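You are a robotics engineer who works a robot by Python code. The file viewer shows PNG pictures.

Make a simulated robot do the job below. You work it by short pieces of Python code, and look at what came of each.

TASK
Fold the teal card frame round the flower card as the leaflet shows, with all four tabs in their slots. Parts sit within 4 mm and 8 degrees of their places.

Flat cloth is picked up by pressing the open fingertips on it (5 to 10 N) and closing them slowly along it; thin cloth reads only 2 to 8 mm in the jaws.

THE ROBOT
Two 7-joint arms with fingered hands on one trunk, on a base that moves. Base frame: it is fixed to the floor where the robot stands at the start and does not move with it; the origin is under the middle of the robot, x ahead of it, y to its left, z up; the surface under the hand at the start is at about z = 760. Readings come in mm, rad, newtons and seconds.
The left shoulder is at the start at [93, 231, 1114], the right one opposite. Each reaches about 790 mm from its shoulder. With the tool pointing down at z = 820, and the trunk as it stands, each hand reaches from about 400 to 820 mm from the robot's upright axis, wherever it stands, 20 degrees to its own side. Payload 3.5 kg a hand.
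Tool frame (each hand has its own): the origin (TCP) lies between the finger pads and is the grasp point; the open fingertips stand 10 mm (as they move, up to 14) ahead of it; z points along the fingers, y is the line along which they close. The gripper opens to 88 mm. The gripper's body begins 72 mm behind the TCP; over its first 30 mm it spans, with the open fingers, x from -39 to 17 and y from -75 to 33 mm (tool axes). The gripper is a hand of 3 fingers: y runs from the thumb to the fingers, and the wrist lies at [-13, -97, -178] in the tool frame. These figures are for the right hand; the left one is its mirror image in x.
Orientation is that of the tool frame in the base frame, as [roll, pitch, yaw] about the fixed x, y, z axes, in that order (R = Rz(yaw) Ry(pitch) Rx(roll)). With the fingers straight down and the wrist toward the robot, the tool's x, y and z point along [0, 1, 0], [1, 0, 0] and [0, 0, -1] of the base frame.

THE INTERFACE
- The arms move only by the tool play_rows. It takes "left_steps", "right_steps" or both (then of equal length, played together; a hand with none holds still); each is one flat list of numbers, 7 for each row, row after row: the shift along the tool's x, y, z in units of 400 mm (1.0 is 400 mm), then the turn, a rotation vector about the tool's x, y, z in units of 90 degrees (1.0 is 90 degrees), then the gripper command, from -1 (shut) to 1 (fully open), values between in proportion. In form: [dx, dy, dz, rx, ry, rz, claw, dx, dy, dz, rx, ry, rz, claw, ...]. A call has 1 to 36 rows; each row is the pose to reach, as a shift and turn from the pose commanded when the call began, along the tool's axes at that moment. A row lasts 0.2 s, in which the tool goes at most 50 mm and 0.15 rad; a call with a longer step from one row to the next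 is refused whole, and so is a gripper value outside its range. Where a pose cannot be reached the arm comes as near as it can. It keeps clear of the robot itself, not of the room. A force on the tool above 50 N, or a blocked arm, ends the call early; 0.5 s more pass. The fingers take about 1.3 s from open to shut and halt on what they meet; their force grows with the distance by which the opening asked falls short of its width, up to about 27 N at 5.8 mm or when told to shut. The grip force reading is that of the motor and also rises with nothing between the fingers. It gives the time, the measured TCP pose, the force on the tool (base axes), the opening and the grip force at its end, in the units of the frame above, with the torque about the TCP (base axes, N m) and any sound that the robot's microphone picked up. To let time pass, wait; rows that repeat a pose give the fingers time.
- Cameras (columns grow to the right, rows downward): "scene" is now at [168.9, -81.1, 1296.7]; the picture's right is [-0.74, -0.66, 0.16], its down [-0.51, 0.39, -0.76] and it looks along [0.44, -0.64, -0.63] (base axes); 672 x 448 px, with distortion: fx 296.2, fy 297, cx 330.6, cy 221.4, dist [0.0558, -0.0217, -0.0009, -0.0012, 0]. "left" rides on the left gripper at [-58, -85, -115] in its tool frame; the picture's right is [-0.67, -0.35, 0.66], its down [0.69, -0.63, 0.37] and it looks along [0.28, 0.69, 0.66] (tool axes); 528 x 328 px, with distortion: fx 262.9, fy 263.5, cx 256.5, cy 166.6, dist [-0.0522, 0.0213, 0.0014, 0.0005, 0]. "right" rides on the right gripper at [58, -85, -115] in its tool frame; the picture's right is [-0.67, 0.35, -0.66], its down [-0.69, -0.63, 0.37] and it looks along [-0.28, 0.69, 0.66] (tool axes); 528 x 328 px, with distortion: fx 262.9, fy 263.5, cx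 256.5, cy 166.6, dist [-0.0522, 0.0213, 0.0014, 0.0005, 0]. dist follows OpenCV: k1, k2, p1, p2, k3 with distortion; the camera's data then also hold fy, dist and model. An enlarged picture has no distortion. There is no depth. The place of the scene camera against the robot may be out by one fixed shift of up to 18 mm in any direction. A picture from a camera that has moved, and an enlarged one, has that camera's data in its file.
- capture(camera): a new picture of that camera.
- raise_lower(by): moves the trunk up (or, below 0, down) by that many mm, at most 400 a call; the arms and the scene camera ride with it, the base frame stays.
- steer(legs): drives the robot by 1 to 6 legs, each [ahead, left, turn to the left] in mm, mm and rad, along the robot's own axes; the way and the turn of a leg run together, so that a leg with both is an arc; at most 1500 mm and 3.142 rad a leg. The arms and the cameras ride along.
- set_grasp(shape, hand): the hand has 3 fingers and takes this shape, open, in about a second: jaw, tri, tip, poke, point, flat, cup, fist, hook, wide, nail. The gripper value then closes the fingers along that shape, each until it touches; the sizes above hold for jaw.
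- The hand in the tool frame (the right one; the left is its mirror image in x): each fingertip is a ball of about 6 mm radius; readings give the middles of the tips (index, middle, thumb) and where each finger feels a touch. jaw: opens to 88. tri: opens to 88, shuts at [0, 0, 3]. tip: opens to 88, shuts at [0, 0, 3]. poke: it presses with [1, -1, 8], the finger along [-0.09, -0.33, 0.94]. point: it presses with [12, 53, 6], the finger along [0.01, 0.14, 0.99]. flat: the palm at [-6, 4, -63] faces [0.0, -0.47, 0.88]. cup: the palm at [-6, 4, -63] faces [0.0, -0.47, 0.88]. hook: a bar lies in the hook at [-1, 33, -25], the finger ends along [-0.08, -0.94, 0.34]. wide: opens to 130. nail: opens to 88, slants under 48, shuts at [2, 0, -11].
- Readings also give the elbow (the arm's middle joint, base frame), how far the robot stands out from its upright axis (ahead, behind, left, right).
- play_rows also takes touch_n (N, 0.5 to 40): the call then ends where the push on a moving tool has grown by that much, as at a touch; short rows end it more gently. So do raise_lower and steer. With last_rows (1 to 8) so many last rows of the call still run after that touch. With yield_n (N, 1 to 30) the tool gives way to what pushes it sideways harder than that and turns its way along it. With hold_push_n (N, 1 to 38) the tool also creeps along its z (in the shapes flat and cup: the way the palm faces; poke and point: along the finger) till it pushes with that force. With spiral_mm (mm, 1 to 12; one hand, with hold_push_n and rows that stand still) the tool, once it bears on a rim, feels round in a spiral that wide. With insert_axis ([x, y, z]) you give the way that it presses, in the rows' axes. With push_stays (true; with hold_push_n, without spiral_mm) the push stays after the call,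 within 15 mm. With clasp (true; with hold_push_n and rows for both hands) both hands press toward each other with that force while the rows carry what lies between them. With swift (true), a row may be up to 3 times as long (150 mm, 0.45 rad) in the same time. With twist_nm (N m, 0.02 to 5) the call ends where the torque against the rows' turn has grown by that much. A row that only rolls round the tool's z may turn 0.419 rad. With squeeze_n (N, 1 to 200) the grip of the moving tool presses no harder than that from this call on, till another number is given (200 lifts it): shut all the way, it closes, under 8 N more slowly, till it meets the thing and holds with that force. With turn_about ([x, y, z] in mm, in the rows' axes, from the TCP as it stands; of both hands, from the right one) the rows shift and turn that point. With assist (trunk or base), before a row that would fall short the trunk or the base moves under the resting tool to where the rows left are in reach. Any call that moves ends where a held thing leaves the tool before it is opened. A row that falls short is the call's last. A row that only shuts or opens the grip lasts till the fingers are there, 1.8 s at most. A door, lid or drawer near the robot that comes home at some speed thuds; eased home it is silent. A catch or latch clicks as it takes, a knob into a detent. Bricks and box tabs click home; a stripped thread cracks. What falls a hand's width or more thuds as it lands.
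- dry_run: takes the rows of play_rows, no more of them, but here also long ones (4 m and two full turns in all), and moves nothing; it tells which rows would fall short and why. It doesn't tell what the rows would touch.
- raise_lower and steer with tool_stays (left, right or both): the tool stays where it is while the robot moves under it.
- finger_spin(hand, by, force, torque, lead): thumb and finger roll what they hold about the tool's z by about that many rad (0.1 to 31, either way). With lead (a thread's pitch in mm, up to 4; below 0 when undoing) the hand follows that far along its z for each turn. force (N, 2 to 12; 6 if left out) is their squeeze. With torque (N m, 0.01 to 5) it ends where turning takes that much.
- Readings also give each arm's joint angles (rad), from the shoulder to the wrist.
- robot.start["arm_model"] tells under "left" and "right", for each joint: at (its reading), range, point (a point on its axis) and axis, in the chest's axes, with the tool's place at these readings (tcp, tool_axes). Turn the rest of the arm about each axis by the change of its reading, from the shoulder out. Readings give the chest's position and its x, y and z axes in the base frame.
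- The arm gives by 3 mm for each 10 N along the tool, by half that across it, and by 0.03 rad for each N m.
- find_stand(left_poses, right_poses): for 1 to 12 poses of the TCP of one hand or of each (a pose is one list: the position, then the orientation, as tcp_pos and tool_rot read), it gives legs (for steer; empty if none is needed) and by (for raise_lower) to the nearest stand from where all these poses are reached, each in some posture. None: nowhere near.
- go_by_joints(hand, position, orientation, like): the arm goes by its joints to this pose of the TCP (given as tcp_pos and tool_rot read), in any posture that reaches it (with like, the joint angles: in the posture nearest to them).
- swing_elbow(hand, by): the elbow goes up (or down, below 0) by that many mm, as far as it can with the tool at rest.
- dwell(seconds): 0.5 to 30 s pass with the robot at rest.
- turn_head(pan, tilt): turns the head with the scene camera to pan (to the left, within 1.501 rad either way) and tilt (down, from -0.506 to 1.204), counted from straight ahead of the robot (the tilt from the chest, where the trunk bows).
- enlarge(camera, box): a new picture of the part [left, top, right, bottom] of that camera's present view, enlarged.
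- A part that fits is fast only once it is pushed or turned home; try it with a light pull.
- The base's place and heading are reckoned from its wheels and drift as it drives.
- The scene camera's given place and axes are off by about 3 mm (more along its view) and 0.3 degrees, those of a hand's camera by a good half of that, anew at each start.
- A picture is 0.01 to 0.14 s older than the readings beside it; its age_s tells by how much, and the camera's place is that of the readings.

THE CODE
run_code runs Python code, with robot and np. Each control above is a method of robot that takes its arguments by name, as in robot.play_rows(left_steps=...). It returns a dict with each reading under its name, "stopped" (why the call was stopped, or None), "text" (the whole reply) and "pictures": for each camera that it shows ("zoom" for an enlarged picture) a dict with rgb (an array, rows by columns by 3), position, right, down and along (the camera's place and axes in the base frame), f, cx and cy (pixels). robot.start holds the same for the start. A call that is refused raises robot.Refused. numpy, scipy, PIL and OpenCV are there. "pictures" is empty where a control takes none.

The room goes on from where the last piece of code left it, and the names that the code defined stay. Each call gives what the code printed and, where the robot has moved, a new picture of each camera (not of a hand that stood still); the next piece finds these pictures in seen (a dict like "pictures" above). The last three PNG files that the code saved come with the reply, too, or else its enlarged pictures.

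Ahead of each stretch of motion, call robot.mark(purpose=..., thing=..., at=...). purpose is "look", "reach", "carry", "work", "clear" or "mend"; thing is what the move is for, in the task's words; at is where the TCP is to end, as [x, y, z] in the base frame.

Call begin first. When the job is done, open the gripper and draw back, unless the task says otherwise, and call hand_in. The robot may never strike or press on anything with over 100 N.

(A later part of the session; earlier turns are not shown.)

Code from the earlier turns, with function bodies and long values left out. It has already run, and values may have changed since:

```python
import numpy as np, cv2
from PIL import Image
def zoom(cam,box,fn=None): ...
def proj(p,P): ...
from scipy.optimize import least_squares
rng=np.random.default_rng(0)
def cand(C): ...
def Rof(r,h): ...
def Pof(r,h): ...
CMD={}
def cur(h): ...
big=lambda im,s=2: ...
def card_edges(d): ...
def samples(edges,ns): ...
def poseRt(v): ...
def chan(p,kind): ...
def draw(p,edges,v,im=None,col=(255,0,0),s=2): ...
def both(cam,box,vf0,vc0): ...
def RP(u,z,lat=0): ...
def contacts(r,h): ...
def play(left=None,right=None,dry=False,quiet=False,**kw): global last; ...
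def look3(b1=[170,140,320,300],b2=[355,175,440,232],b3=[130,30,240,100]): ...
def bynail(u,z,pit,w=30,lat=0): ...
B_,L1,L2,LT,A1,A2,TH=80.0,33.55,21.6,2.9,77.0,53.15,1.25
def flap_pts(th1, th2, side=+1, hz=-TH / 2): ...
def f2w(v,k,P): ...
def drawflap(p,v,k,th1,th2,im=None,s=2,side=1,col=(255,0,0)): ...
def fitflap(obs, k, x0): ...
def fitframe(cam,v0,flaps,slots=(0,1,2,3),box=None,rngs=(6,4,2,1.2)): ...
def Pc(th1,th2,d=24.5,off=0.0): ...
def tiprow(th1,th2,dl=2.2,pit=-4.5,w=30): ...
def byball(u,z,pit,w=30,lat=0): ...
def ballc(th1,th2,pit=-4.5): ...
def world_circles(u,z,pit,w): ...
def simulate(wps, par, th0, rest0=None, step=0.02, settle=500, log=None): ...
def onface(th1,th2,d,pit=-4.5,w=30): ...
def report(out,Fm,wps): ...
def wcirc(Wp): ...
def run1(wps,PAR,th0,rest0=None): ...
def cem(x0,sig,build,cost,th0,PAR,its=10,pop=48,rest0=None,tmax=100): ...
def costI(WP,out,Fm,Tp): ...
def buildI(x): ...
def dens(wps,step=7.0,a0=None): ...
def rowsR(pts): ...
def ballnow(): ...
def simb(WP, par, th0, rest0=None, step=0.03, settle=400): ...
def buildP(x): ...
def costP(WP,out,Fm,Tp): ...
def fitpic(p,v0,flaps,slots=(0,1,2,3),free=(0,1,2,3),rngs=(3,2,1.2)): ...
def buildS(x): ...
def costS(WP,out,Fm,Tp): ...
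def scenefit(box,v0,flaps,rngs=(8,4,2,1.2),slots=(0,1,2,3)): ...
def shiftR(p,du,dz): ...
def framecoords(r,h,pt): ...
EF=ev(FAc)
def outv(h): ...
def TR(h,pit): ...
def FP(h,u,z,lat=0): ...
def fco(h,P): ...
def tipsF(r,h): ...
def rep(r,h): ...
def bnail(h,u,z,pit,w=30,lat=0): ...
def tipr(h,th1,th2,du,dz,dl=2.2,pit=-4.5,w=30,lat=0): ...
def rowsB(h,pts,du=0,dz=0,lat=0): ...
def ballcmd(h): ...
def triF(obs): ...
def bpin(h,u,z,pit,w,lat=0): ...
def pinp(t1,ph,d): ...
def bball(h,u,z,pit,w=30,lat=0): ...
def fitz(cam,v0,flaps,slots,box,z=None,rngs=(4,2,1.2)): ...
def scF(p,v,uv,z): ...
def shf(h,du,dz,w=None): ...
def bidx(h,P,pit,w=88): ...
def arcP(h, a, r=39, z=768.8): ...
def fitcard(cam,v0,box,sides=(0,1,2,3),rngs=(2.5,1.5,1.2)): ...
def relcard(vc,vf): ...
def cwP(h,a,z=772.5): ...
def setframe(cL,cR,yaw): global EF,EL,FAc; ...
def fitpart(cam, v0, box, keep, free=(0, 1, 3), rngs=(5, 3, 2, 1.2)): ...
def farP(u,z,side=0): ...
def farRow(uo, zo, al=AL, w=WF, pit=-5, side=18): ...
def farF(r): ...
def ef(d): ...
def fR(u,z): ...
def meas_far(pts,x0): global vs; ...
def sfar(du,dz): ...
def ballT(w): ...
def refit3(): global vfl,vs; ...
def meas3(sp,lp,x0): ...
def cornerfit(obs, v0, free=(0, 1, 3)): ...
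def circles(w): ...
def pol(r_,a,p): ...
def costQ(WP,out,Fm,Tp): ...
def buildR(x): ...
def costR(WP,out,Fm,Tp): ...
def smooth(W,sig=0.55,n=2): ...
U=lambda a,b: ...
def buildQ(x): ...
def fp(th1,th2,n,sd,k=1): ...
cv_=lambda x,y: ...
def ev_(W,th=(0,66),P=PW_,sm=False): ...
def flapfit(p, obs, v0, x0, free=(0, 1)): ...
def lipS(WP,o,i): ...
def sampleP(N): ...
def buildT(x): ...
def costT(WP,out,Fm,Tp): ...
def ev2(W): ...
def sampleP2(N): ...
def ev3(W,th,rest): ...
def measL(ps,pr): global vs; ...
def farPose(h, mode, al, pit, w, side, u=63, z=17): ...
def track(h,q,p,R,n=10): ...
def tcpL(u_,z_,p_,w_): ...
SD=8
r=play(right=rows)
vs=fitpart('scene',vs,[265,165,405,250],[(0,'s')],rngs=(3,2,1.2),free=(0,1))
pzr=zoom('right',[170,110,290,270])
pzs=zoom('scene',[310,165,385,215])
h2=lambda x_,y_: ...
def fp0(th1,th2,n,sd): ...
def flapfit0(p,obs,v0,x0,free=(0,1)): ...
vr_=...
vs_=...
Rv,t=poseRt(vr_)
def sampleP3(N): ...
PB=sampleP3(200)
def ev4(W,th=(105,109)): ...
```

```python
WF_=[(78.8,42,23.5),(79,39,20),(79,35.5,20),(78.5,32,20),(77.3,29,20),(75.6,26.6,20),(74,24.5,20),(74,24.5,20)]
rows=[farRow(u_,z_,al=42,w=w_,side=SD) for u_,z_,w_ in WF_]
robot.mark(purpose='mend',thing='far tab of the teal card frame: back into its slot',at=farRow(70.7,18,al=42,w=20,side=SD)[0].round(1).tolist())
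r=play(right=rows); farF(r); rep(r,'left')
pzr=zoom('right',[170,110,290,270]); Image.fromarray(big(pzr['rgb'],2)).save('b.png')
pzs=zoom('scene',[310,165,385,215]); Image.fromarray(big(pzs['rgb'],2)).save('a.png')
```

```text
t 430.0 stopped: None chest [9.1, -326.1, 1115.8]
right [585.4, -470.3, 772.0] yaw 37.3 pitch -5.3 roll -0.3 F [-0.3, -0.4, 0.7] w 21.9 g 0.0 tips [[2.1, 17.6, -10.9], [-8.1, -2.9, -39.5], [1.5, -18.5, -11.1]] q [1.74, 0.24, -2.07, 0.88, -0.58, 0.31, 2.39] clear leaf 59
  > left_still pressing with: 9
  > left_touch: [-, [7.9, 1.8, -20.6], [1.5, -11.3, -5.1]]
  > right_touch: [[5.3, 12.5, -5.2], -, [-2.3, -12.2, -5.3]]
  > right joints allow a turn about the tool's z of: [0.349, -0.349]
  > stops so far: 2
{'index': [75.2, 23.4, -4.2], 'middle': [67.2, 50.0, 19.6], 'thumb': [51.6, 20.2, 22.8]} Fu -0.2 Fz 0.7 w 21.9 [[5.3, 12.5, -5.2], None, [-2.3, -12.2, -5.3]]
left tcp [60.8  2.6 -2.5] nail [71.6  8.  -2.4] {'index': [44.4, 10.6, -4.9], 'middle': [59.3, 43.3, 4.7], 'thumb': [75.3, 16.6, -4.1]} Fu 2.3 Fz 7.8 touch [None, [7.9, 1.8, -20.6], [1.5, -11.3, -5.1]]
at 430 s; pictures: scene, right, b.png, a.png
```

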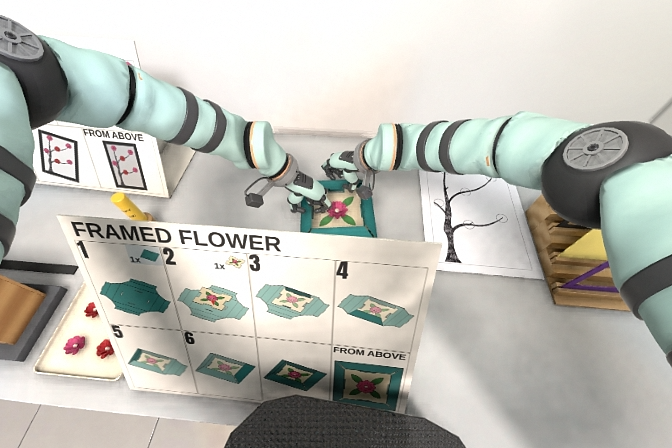

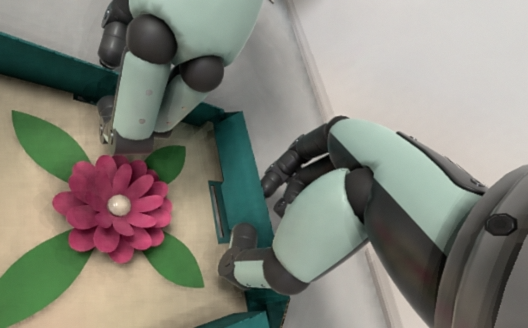

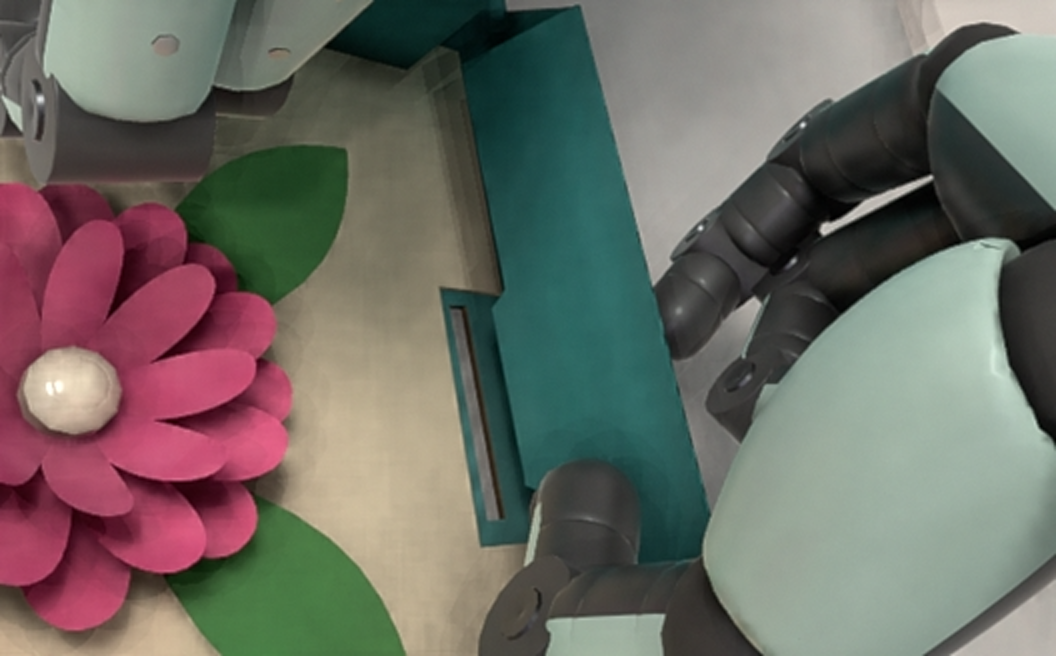

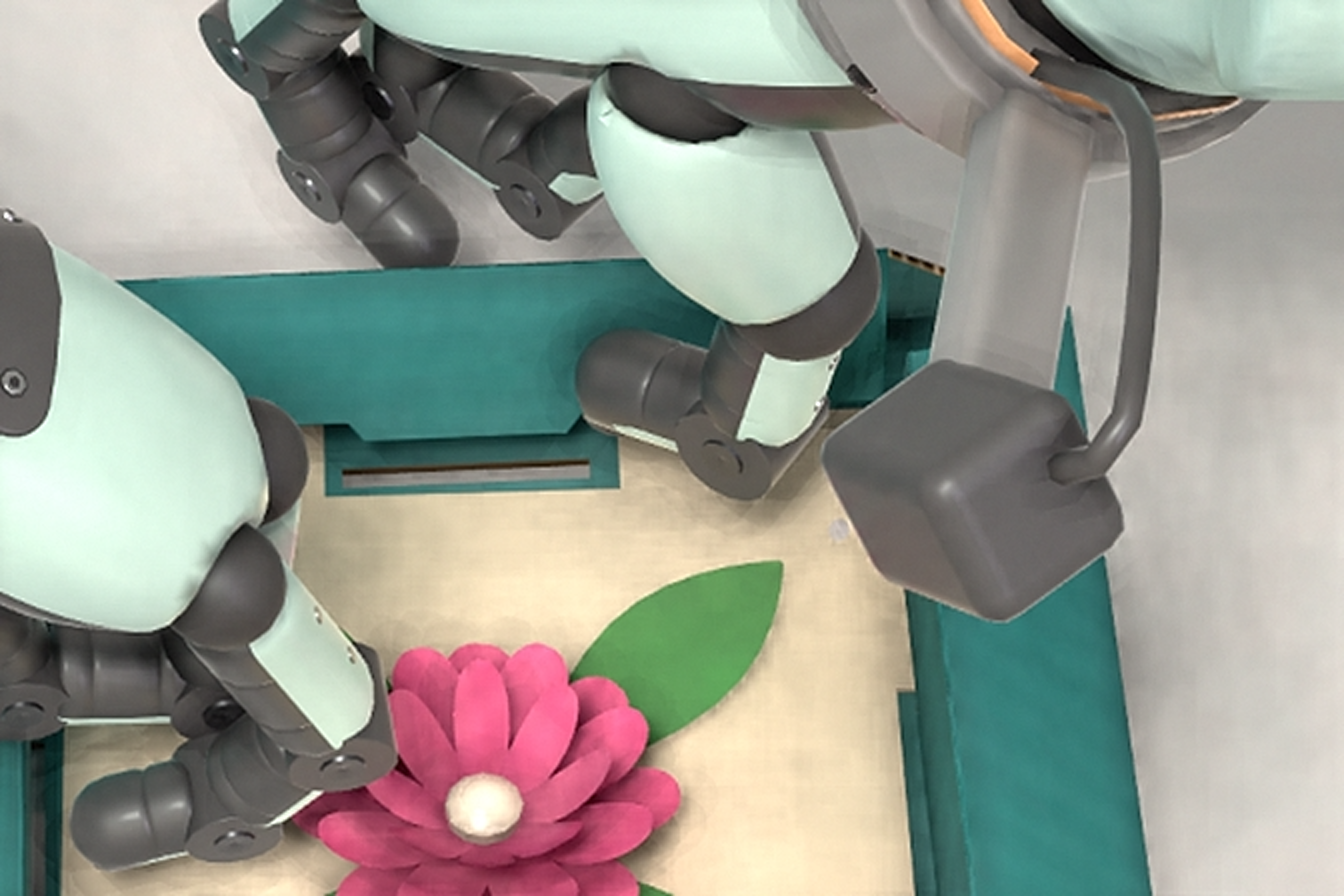

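```python
xr_,vr_=flapfit0(pzr,[((54.02,16.07,0),0,h2(449,307)),((57.68,16.07,0),0,h2(465,307)),((54.02,-16.07,0),0,h2(486,520)),((57.68,-16.07,0),0,h2(504,519)),('g2+',-1,h2(581,7)),('e+',-1,h2(461,64)),('r+',-1,h2(503,291)),('t+',-1,h2(493,309)),('t-',-1,h2(527,486))],vr_,[120,125],free=(0,1,2,3))
xs_,vs_=flapfit0(pzs,[((57.68,16.07,0),0,h2(343,469)),((57.68,-16.07,0),0,h2(590,459)),('g2-',-1,h2(886,249)),('r+',-1,h2(348,424)),('t+',-1,h2(362,441)),('t-',-1,h2(570,433)),('r-',-1,h2(582,415))],vs_,[120,125],free=(0,1,3))
print('tab',triF([(pzr,vr_,h2(493,309)),(pzs,vs_,h2(362,441))]))
```

```text
angles [115.5 134. ] tip [57.   7.3] H2 [65.6 30.3] pose [ 523.8 -450.4  760.1  -11.1] res 0.4
angles [115.8 133.8] tip [56.9  7.2] H2 [65.4 30.2] pose [ 519.  -455.9  761.5  -11.7] res 0.4
tab (array([57.3, 13.2,  6. ]), [0.1, 0.1])
at 430 s; pictures: none, as the robot has not moved
```

```python
def shF(du,dz,w=None):
    p,R,w0=cur('right'); return (p+du*EF+np.array([0,0,dz]),R,w0 if w is None else w)
rows=[shF(-3.3*s,-4.6*s) for s in (0.3,0.65,1,1)]
r=play(right=rows); farF(r)
pzr=zoom('right',[170,110,290,270]); Image.fromarray(big(pzr['rgb'],2)).save('b.png')
pzs=zoom('scene',[310,165,385,215]); Image.fromarray(big(pzs['rgb'],2)).save('a.png')
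```

```text
t 431.3 stopped: None chest [8.9, -326.3, 1115.9]
right [583.4, -469.5, 767.8] yaw 37.1 pitch -5.5 roll -0.2 F [1.7, -2.4, 3.6] w 20.3 g 0.0 tips [[2.3, 16.3, -10.3], [-8.1, -2.9, -39.5], [2.5, -17.6, -11.6]] q [1.73, 0.25, -2.07, 0.9, -0.58, 0.29, 2.4] clear leaf 59
  > left_still pressing with: 9
  > left_touch: [-, [8.5, 1.5, -21.1], [1.4, -11.1, -5.1]]
  > right_touch: [[4.8, 13.8, -4.8], -, [-1.8, -13.7, -9.8]]
  > right joints allow a turn about the tool's z of: [0.349, -0.349]
  > stops so far: 2
{'index': [72.2, 18.5, -3.8], 'middle': [65.0, 45.8, 19.3], 'thumb': [49.2, 16.6, 21.1]} Fu 2.1 Fz 3.6 w 20.3 [[4.8, 13.8, -4.8], None, [-1.8, -13.7, -9.8]]
at 431 s; pictures: scene, right, b.png, a.png
```

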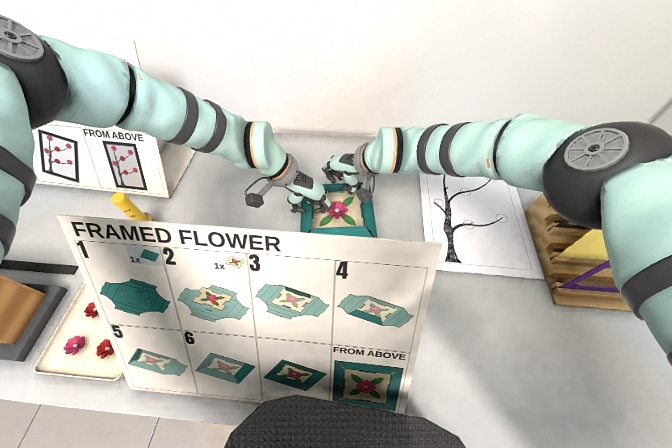

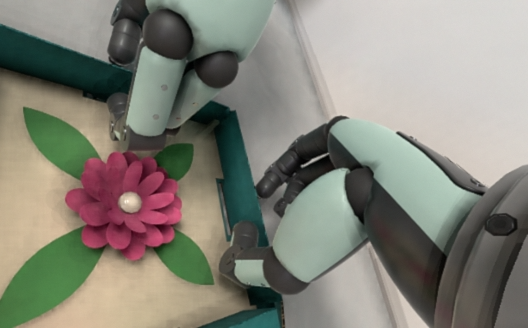

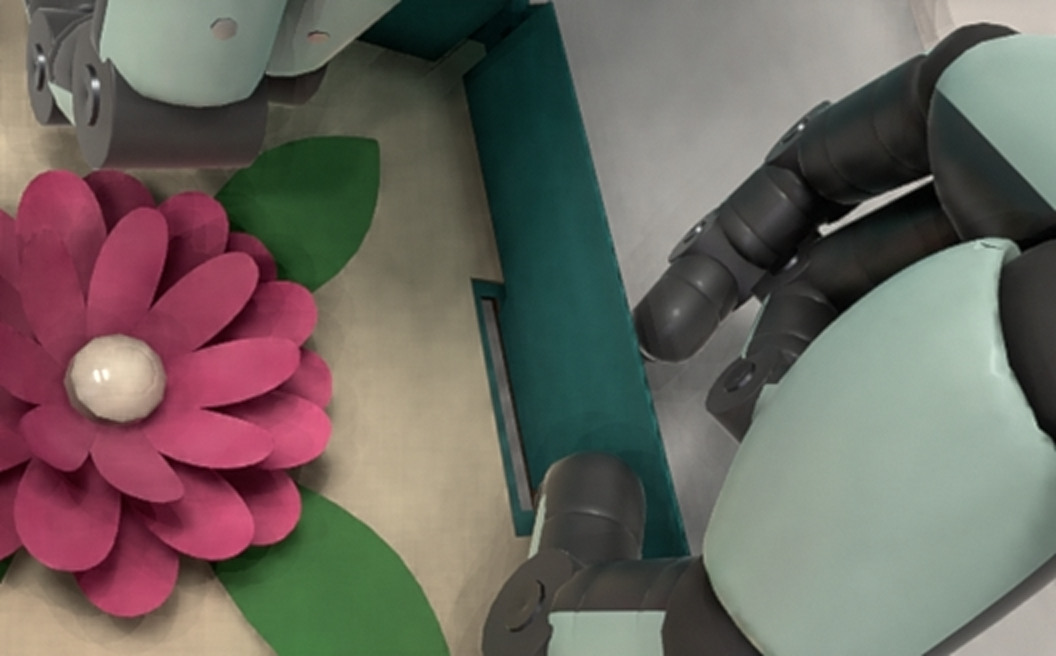

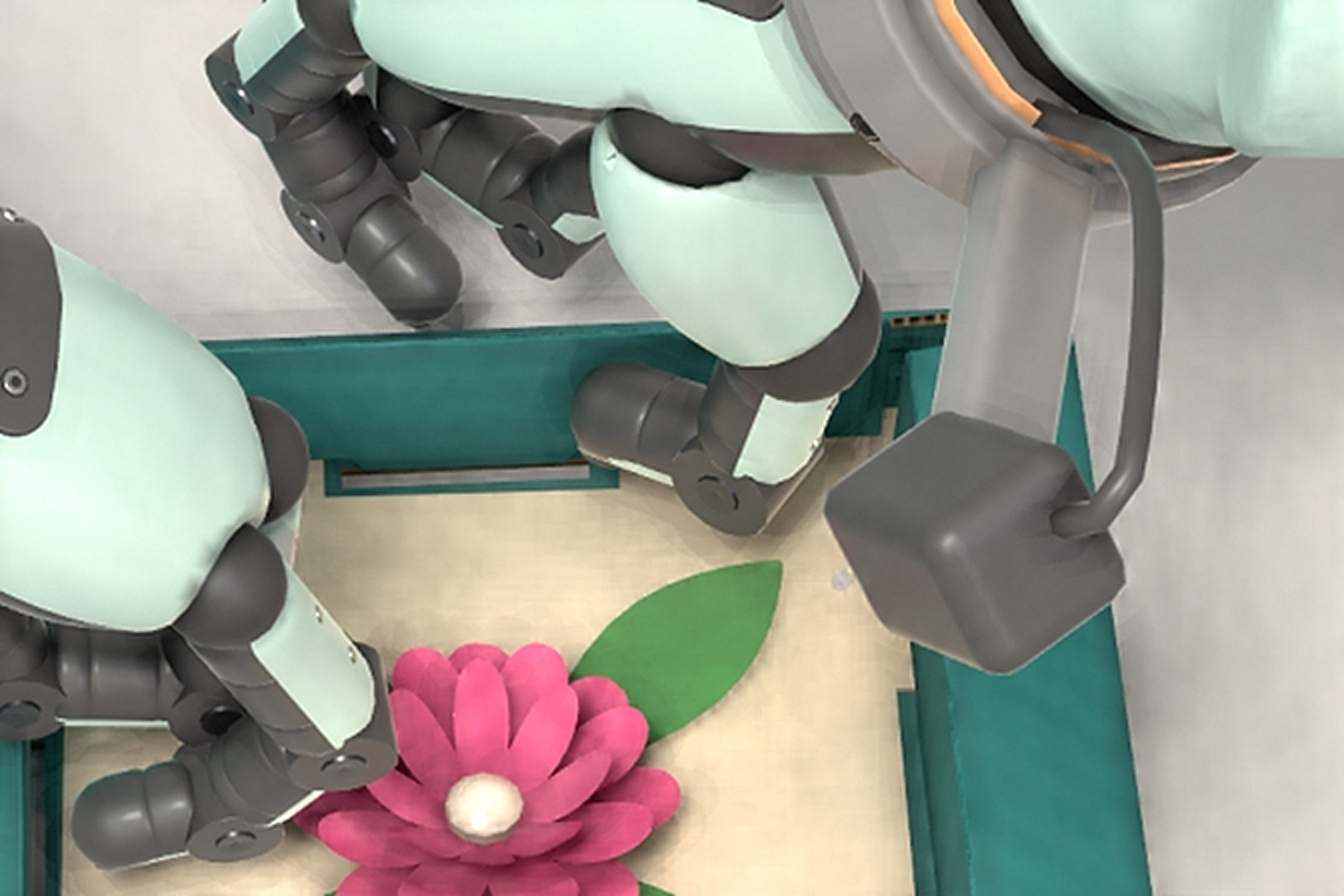

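```python
xr_,vr_=flapfit0(pzr,[((54.02,16.07,0),0,h2(480,298)),((57.68,16.07,0),0,h2(496,298)),((54.02,-16.07,0),0,h2(520,511)),('g2+',-1,h2(551,3)),('e+',-1,h2(464,78)),('r+',-1,h2(505,298)),('t+',-1,h2(500,318))],vr_,[131,138],free=(0,1,2,3))
z1=zoom('right',[205,165,245,245]); Image.fromarray(big(z1['rgb'],2)).save('b.png')
z2=zoom('scene',[325,182,350,198]); Image.fromarray(big(z2['rgb'],2)).save('a.png')
```

```text
angles [131.3 138. ] tip [57.5  0.7] H2 [57.8 25.2] pose [ 523.1 -450.3  762.   -11.3] res 0.4
at 431 s; pictures: b.png, a.png
```

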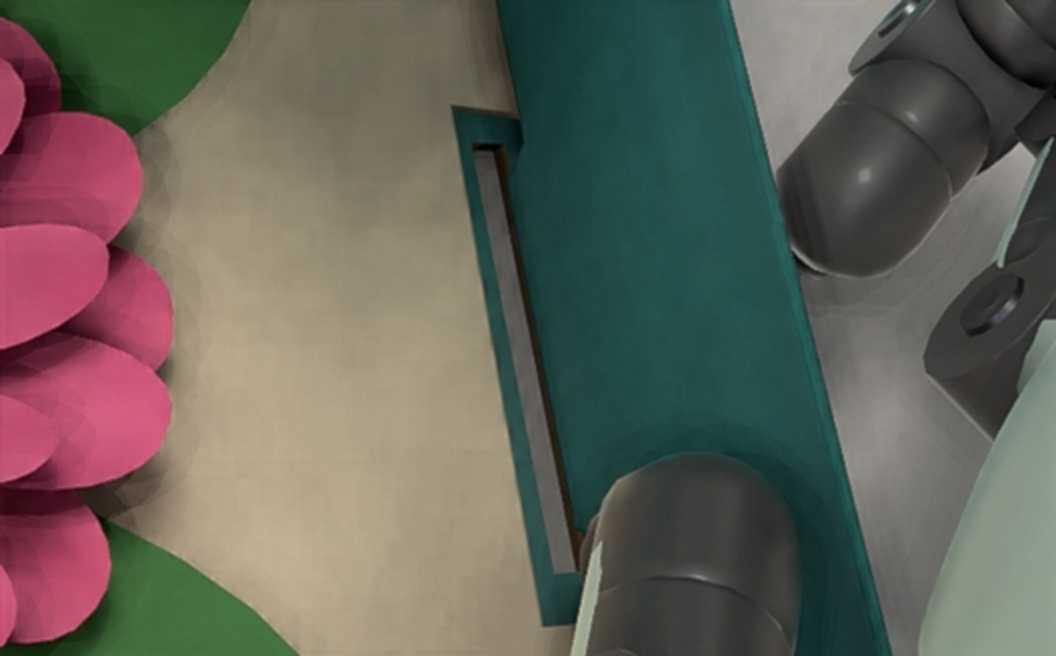

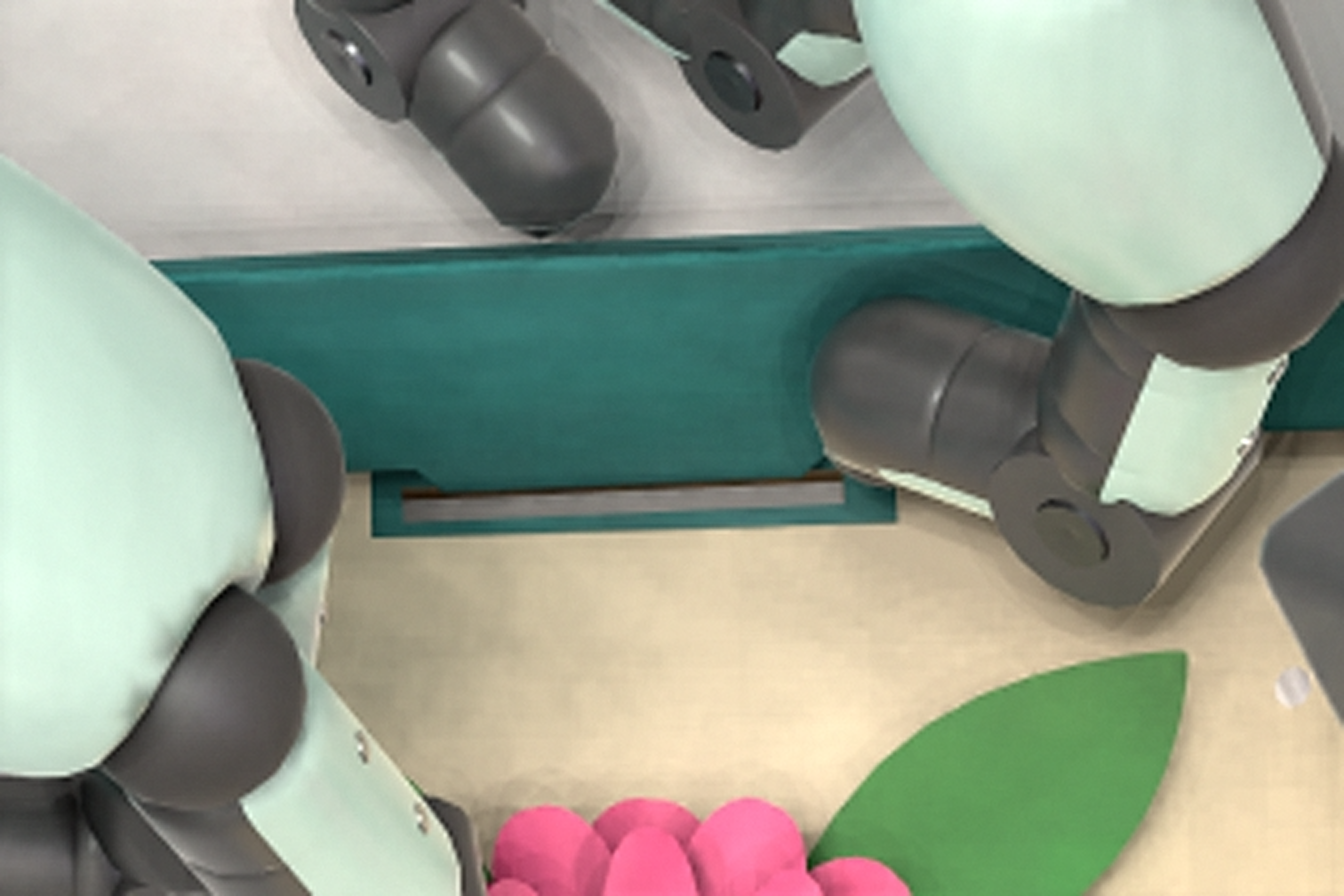

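```python
rows=[shF(-1.6*s,0.8*s) for s in (0.35,0.7,1,1,1)]
r=play(right=rows); farF(r)
z1=zoom('right',[205,165,245,245]); Image.fromarray(big(z1['rgb'],2)).save('b.png')
z2=zoom('scene',[325,182,350,198]); Image.fromarray(big(z2['rgb'],2)).save('a.png')
```

```text
t 432.5 stopped: None chest [9.1, -326.3, 1115.8]
right [582.1, -469.0, 769.8] yaw 37.1 pitch -5.5 roll -0.2 F [3.6, -2.1, 1.9] w 20.7 g 0.1 tips [[2.1, 16.9, -9.6], [-8.1, -2.9, -39.5], [1.6, -16.5, -12.6]] q [1.74, 0.25, -2.08, 0.91, -0.57, 0.28, 2.41] clear leaf 60
  > left_mean force: [-0.81, 1.71, 9.14]
  > left_still pressing with: 9
  > left_touch: [-, [7.8, 1.9, -21.2], [0.5, -10.8, -5.1]]
  > right_mean force: [2.84, -1.68, 2.21]
  > right_touch: [[4.7, 13.4, -3.7], -, [-3.1, -12.3, -10.9]]
  > right joints allow a turn about the tool's z of: [0.349, -0.349]
  > stops so far: 2
{'index': [71.4, 19.9, -4.4], 'middle': [63.7, 47.8, 19.1], 'thumb': [49.2, 19.7, 20.7]} Fu 3.1 Fz 2.2 w 20.7 [[4.7, 13.4, -3.7], None, [-3.1, -12.3, -10.9]]
at 433 s; pictures: scene, b.png, a.png
```

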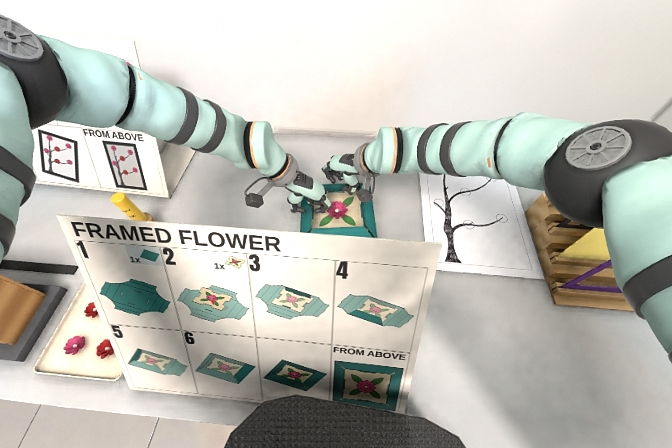

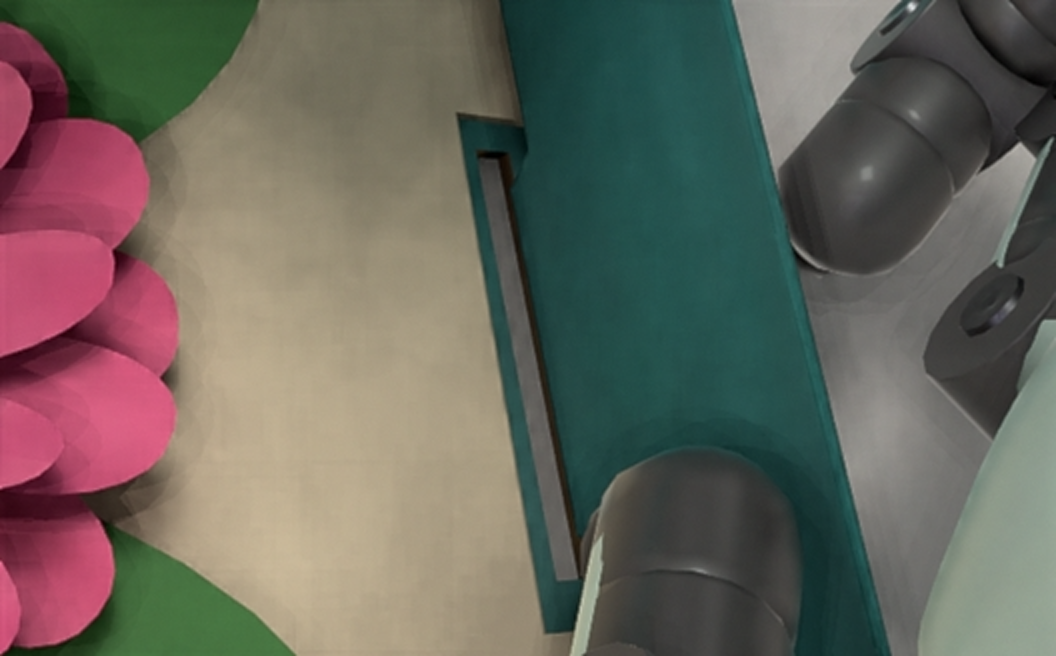

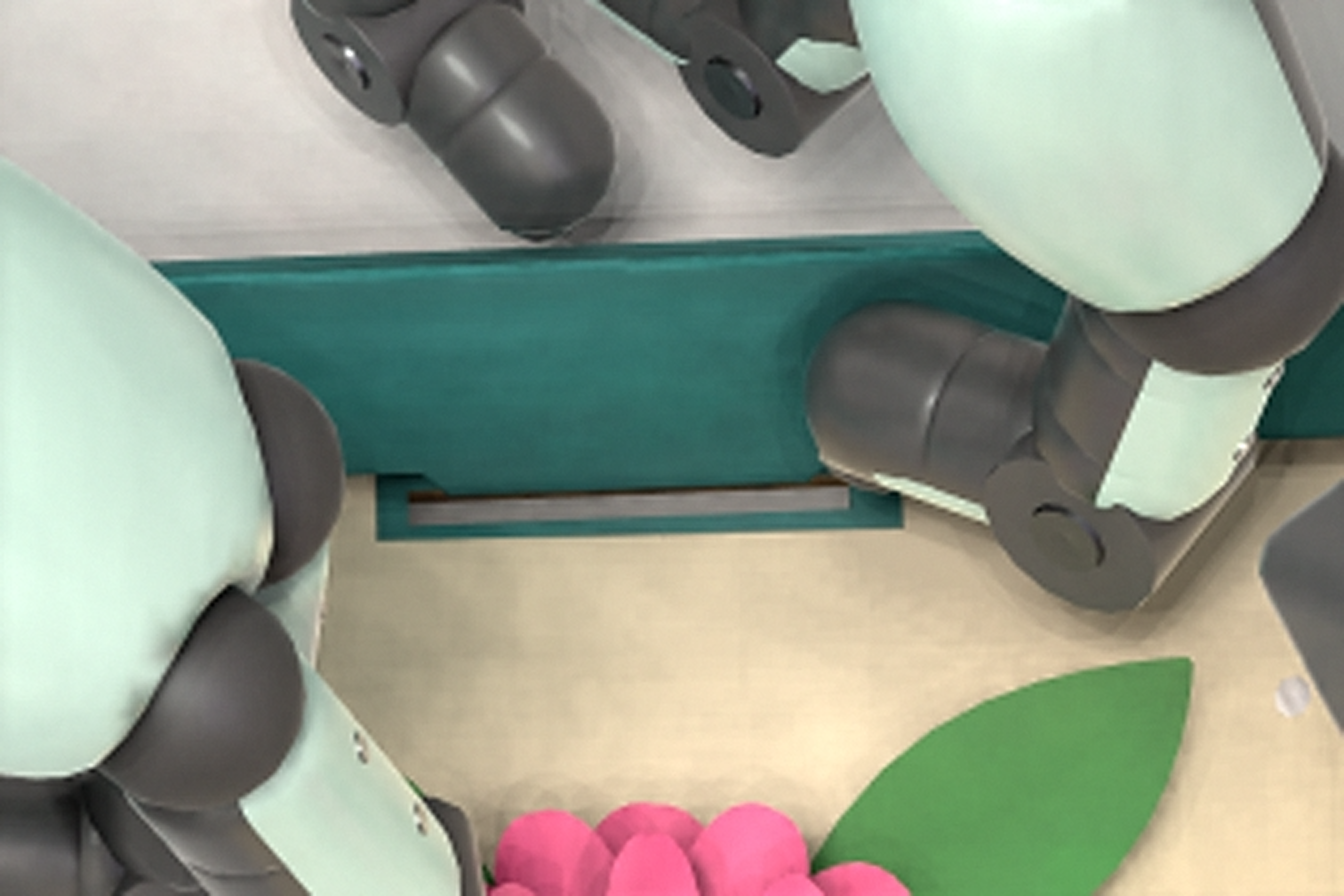

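```python
p0,R0_,w0=cur('right'); yv=R0_[:,1]
rows=[(p0-0.6*yv,R0_,23.2)]*4
r=play(right=rows); farF(r)
z1=zoom('right',[205,165,245,245]); Image.fromarray(big(z1['rgb'],2)).save('b.png')
z2=zoom('scene',[325,182,350,198]); Image.fromarray(big(z2['rgb'],2)).save('a.png')
```

```text
t 433.5 stopped: None chest [8.9, -326.3, 1115.8]
right [579.6, -469.2, 768.5] yaw 37.2 pitch -5.4 roll -0.2 F [1.6, -0.2, 2.5] w 23.6 g 0.1 tips [[1.3, 16.5, -10.7], [-8.1, -2.9, -39.5], [0.9, -18.3, -12.1]] q [1.74, 0.26, -2.08, 0.92, -0.57, 0.28, 2.41] clear leaf 61
  > left_mean force: [-0.95, 1.77, 8.92]
  > left_still pressing with: 9
  > left_touch: [-, [7.7, 2.8, -20.7], [1.9, -10.2, -4.7]]
  > right_mean force: [1.56, -0.68, 2.01]
  > right_touch: [[3.4, 15.2, -4.2], -, -]
  > right joints allow a turn about the tool's z of: [0.349, -0.349]
  > stops so far: 2
{'index': [69.2, 19.6, -2.9], 'middle': [61.3, 46.5, 19.7], 'thumb': [46.2, 17.7, 23.2]} Fu 1.7 Fz 2.0 w 23.6 [[3.4, 15.2, -4.2], None, None]
at 434 s; pictures: scene, b.png, a.png
```

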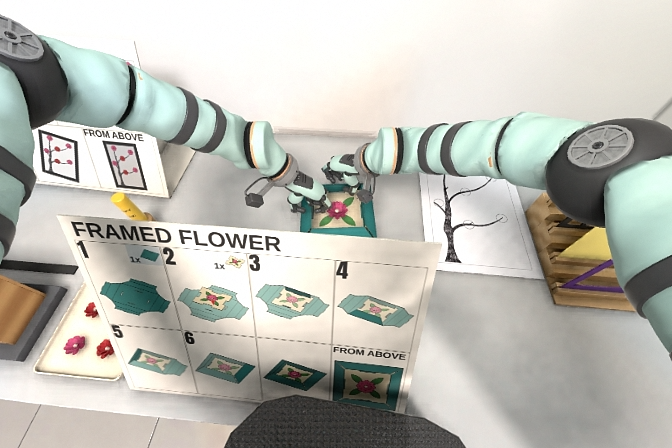

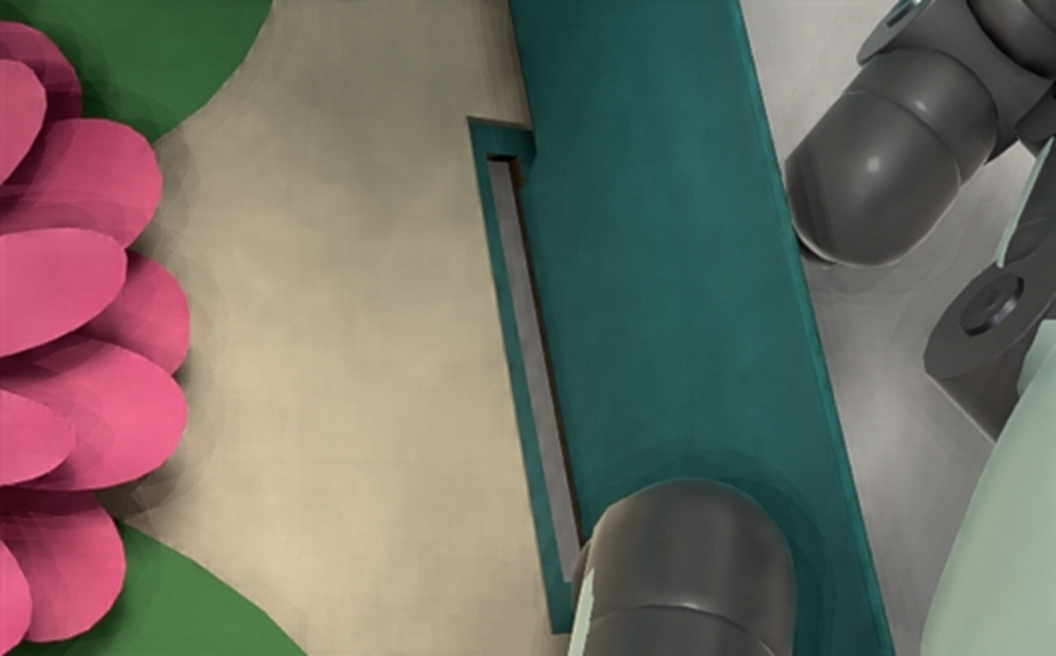

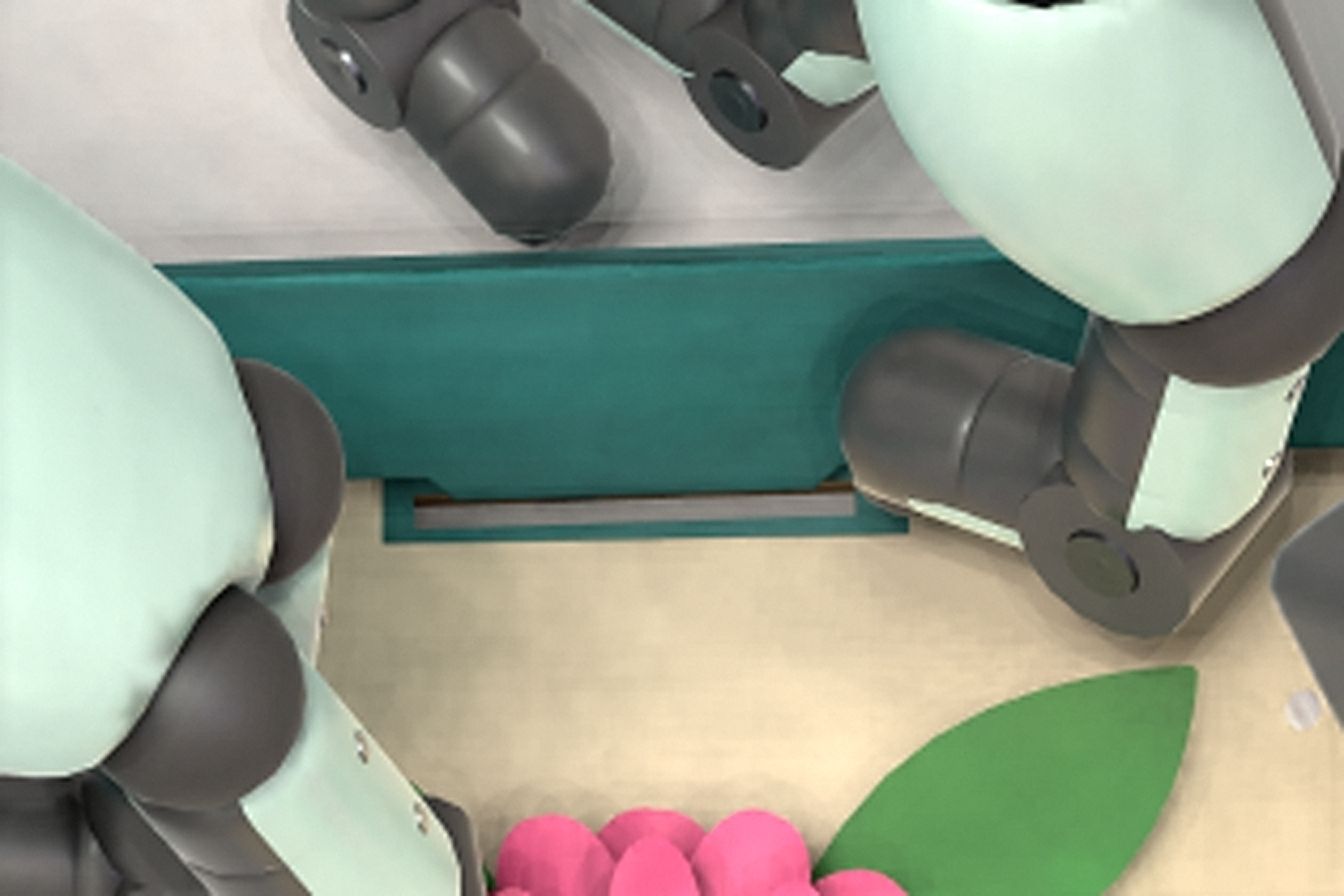

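```python
rows=[shF(0.15*k_,0.3*k_) for k_ in (1,2,3,4,4)]
r=play(right=rows); farF(r)
z1=zoom('right',[205,165,245,245]); Image.fromarray(big(z1['rgb'],2)).save('b.png')
z2=zoom('scene',[325,182,350,198]); Image.fromarray(big(z2['rgb'],2)).save('a.png')
```

```text
t 434.7 stopped: None chest [9.0, -326.3, 1115.8]
right [580.0, -468.9, 768.4] yaw 37.2 pitch -5.4 roll -0.1 F [0.0, -0.7, 0.9] w 23.5 g 0.1 tips [[3.0, 17.0, -10.2], [-8.1, -2.9, -39.5], [0.9, -18.3, -12.1]] q [1.74, 0.25, -2.08, 0.92, -0.57, 0.28, 2.41] clear leaf 60
  > left_still pressing with: 9
  > left_touch: [-, [8.0, 1.7, -20.3], [0.7, -10.0, -6.5]]
  > right_touch: [[4.4, 13.7, -4.3], -, -]
  > right joints allow a turn about the tool's z of: [0.349, -0.349]
  > stops so far: 2
{'index': [68.7, 19.0, -4.8], 'middle': [61.7, 46.4, 19.3], 'thumb': [46.5, 17.6, 22.8]} Fu 0.1 Fz 0.9 w 23.5 [[4.4, 13.7, -4.3], None, None]
at 435 s; pictures: scene, b.png, a.png
```

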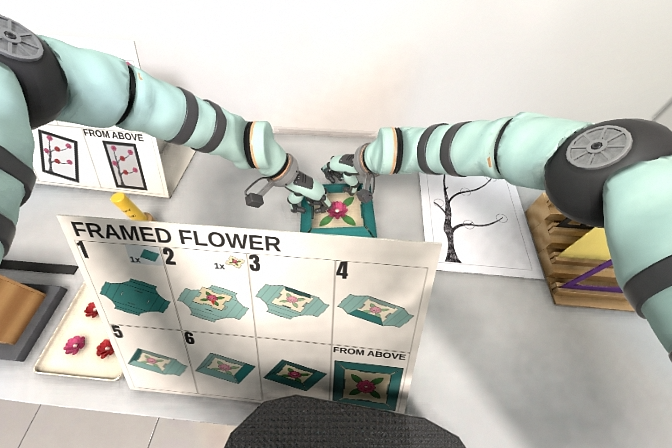

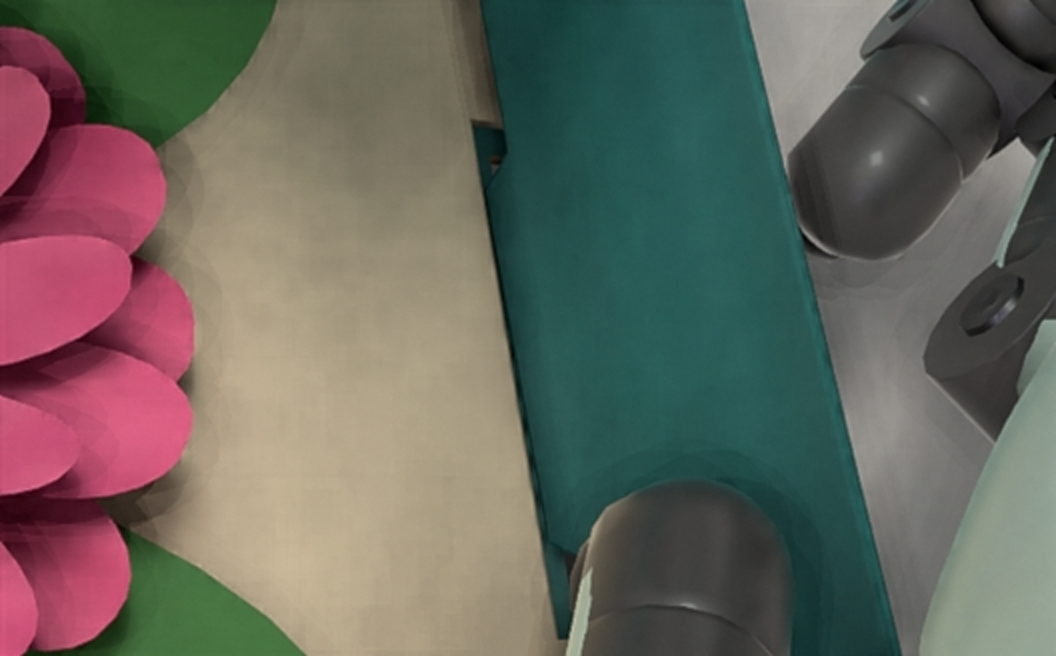

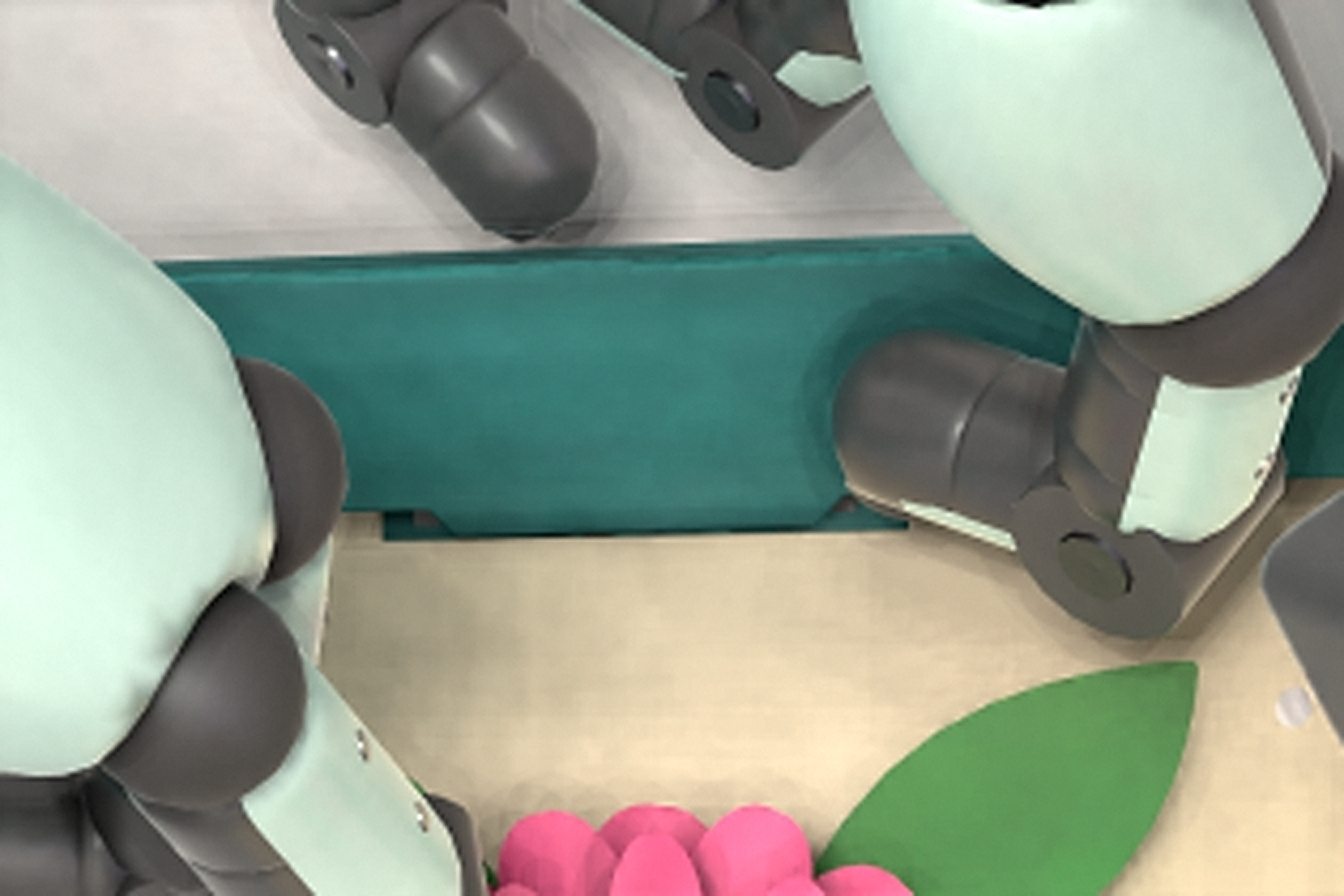

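```python
rows=[shF(du_,dz_) for du_,dz_ in ((0,-1.2),(0,-2.3),(0.5,-2.9),(1.0,-3.4),(1.5,-3.9),(2.0,-4.4),(2.4,-4.8),(2.4,-4.8),(2.4,-4.8))]
r=play(right=rows); farF(r)
z1=zoom('right',[205,165,245,245]); Image.fromarray(big(z1['rgb'],2)).save('b.png')
z2=zoom('scene',[325,182,350,198]); Image.fromarray(big(z2['rgb'],2)).save('a.png')
```

```text
t 436.9 stopped: None chest [8.6, -326.2, 1115.8]
right [583.6, -469.2, 766.4] yaw 37.1 pitch -5.3 roll -0.1 F [-0.2, 1.0, 4.0] w 23.5 g 0.1 tips [[1.6, 18.2, -10.0], [-8.1, -2.9, -39.5], [1.7, -19.3, -11.4]] q [1.72, 0.24, -2.07, 0.88, -0.58, 0.3, 2.39] clear leaf 58
  > left_mean force: [0.04, 1.06, 8.23]
  > left_still pressing with: 9
  > left_touch: [-, [8.0, 1.7, -20.9], [1.2, -9.4, -6.7]]
  > right_mean force: [-0.39, 1.11, 3.65]
  > right_touch: [[4.2, 14.9, -4.0], -, [-1.8, -14.2, -7.5]]
  > right joints allow a turn about the tool's z of: [0.349, -0.349]
  > heard: click
  > stops so far: 2
{'index': [74.2, 16.9, -5.1], 'middle': [65.4, 44.4, 19.0], 'thumb': [48.9, 14.9, 22.6]} Fu -0.6 Fz 3.6 w 23.5 [[4.2, 14.9, -4.0], None, [-1.8, -14.2, -7.5]]
at 437 s; pictures: scene, right, b.png, a.png
```

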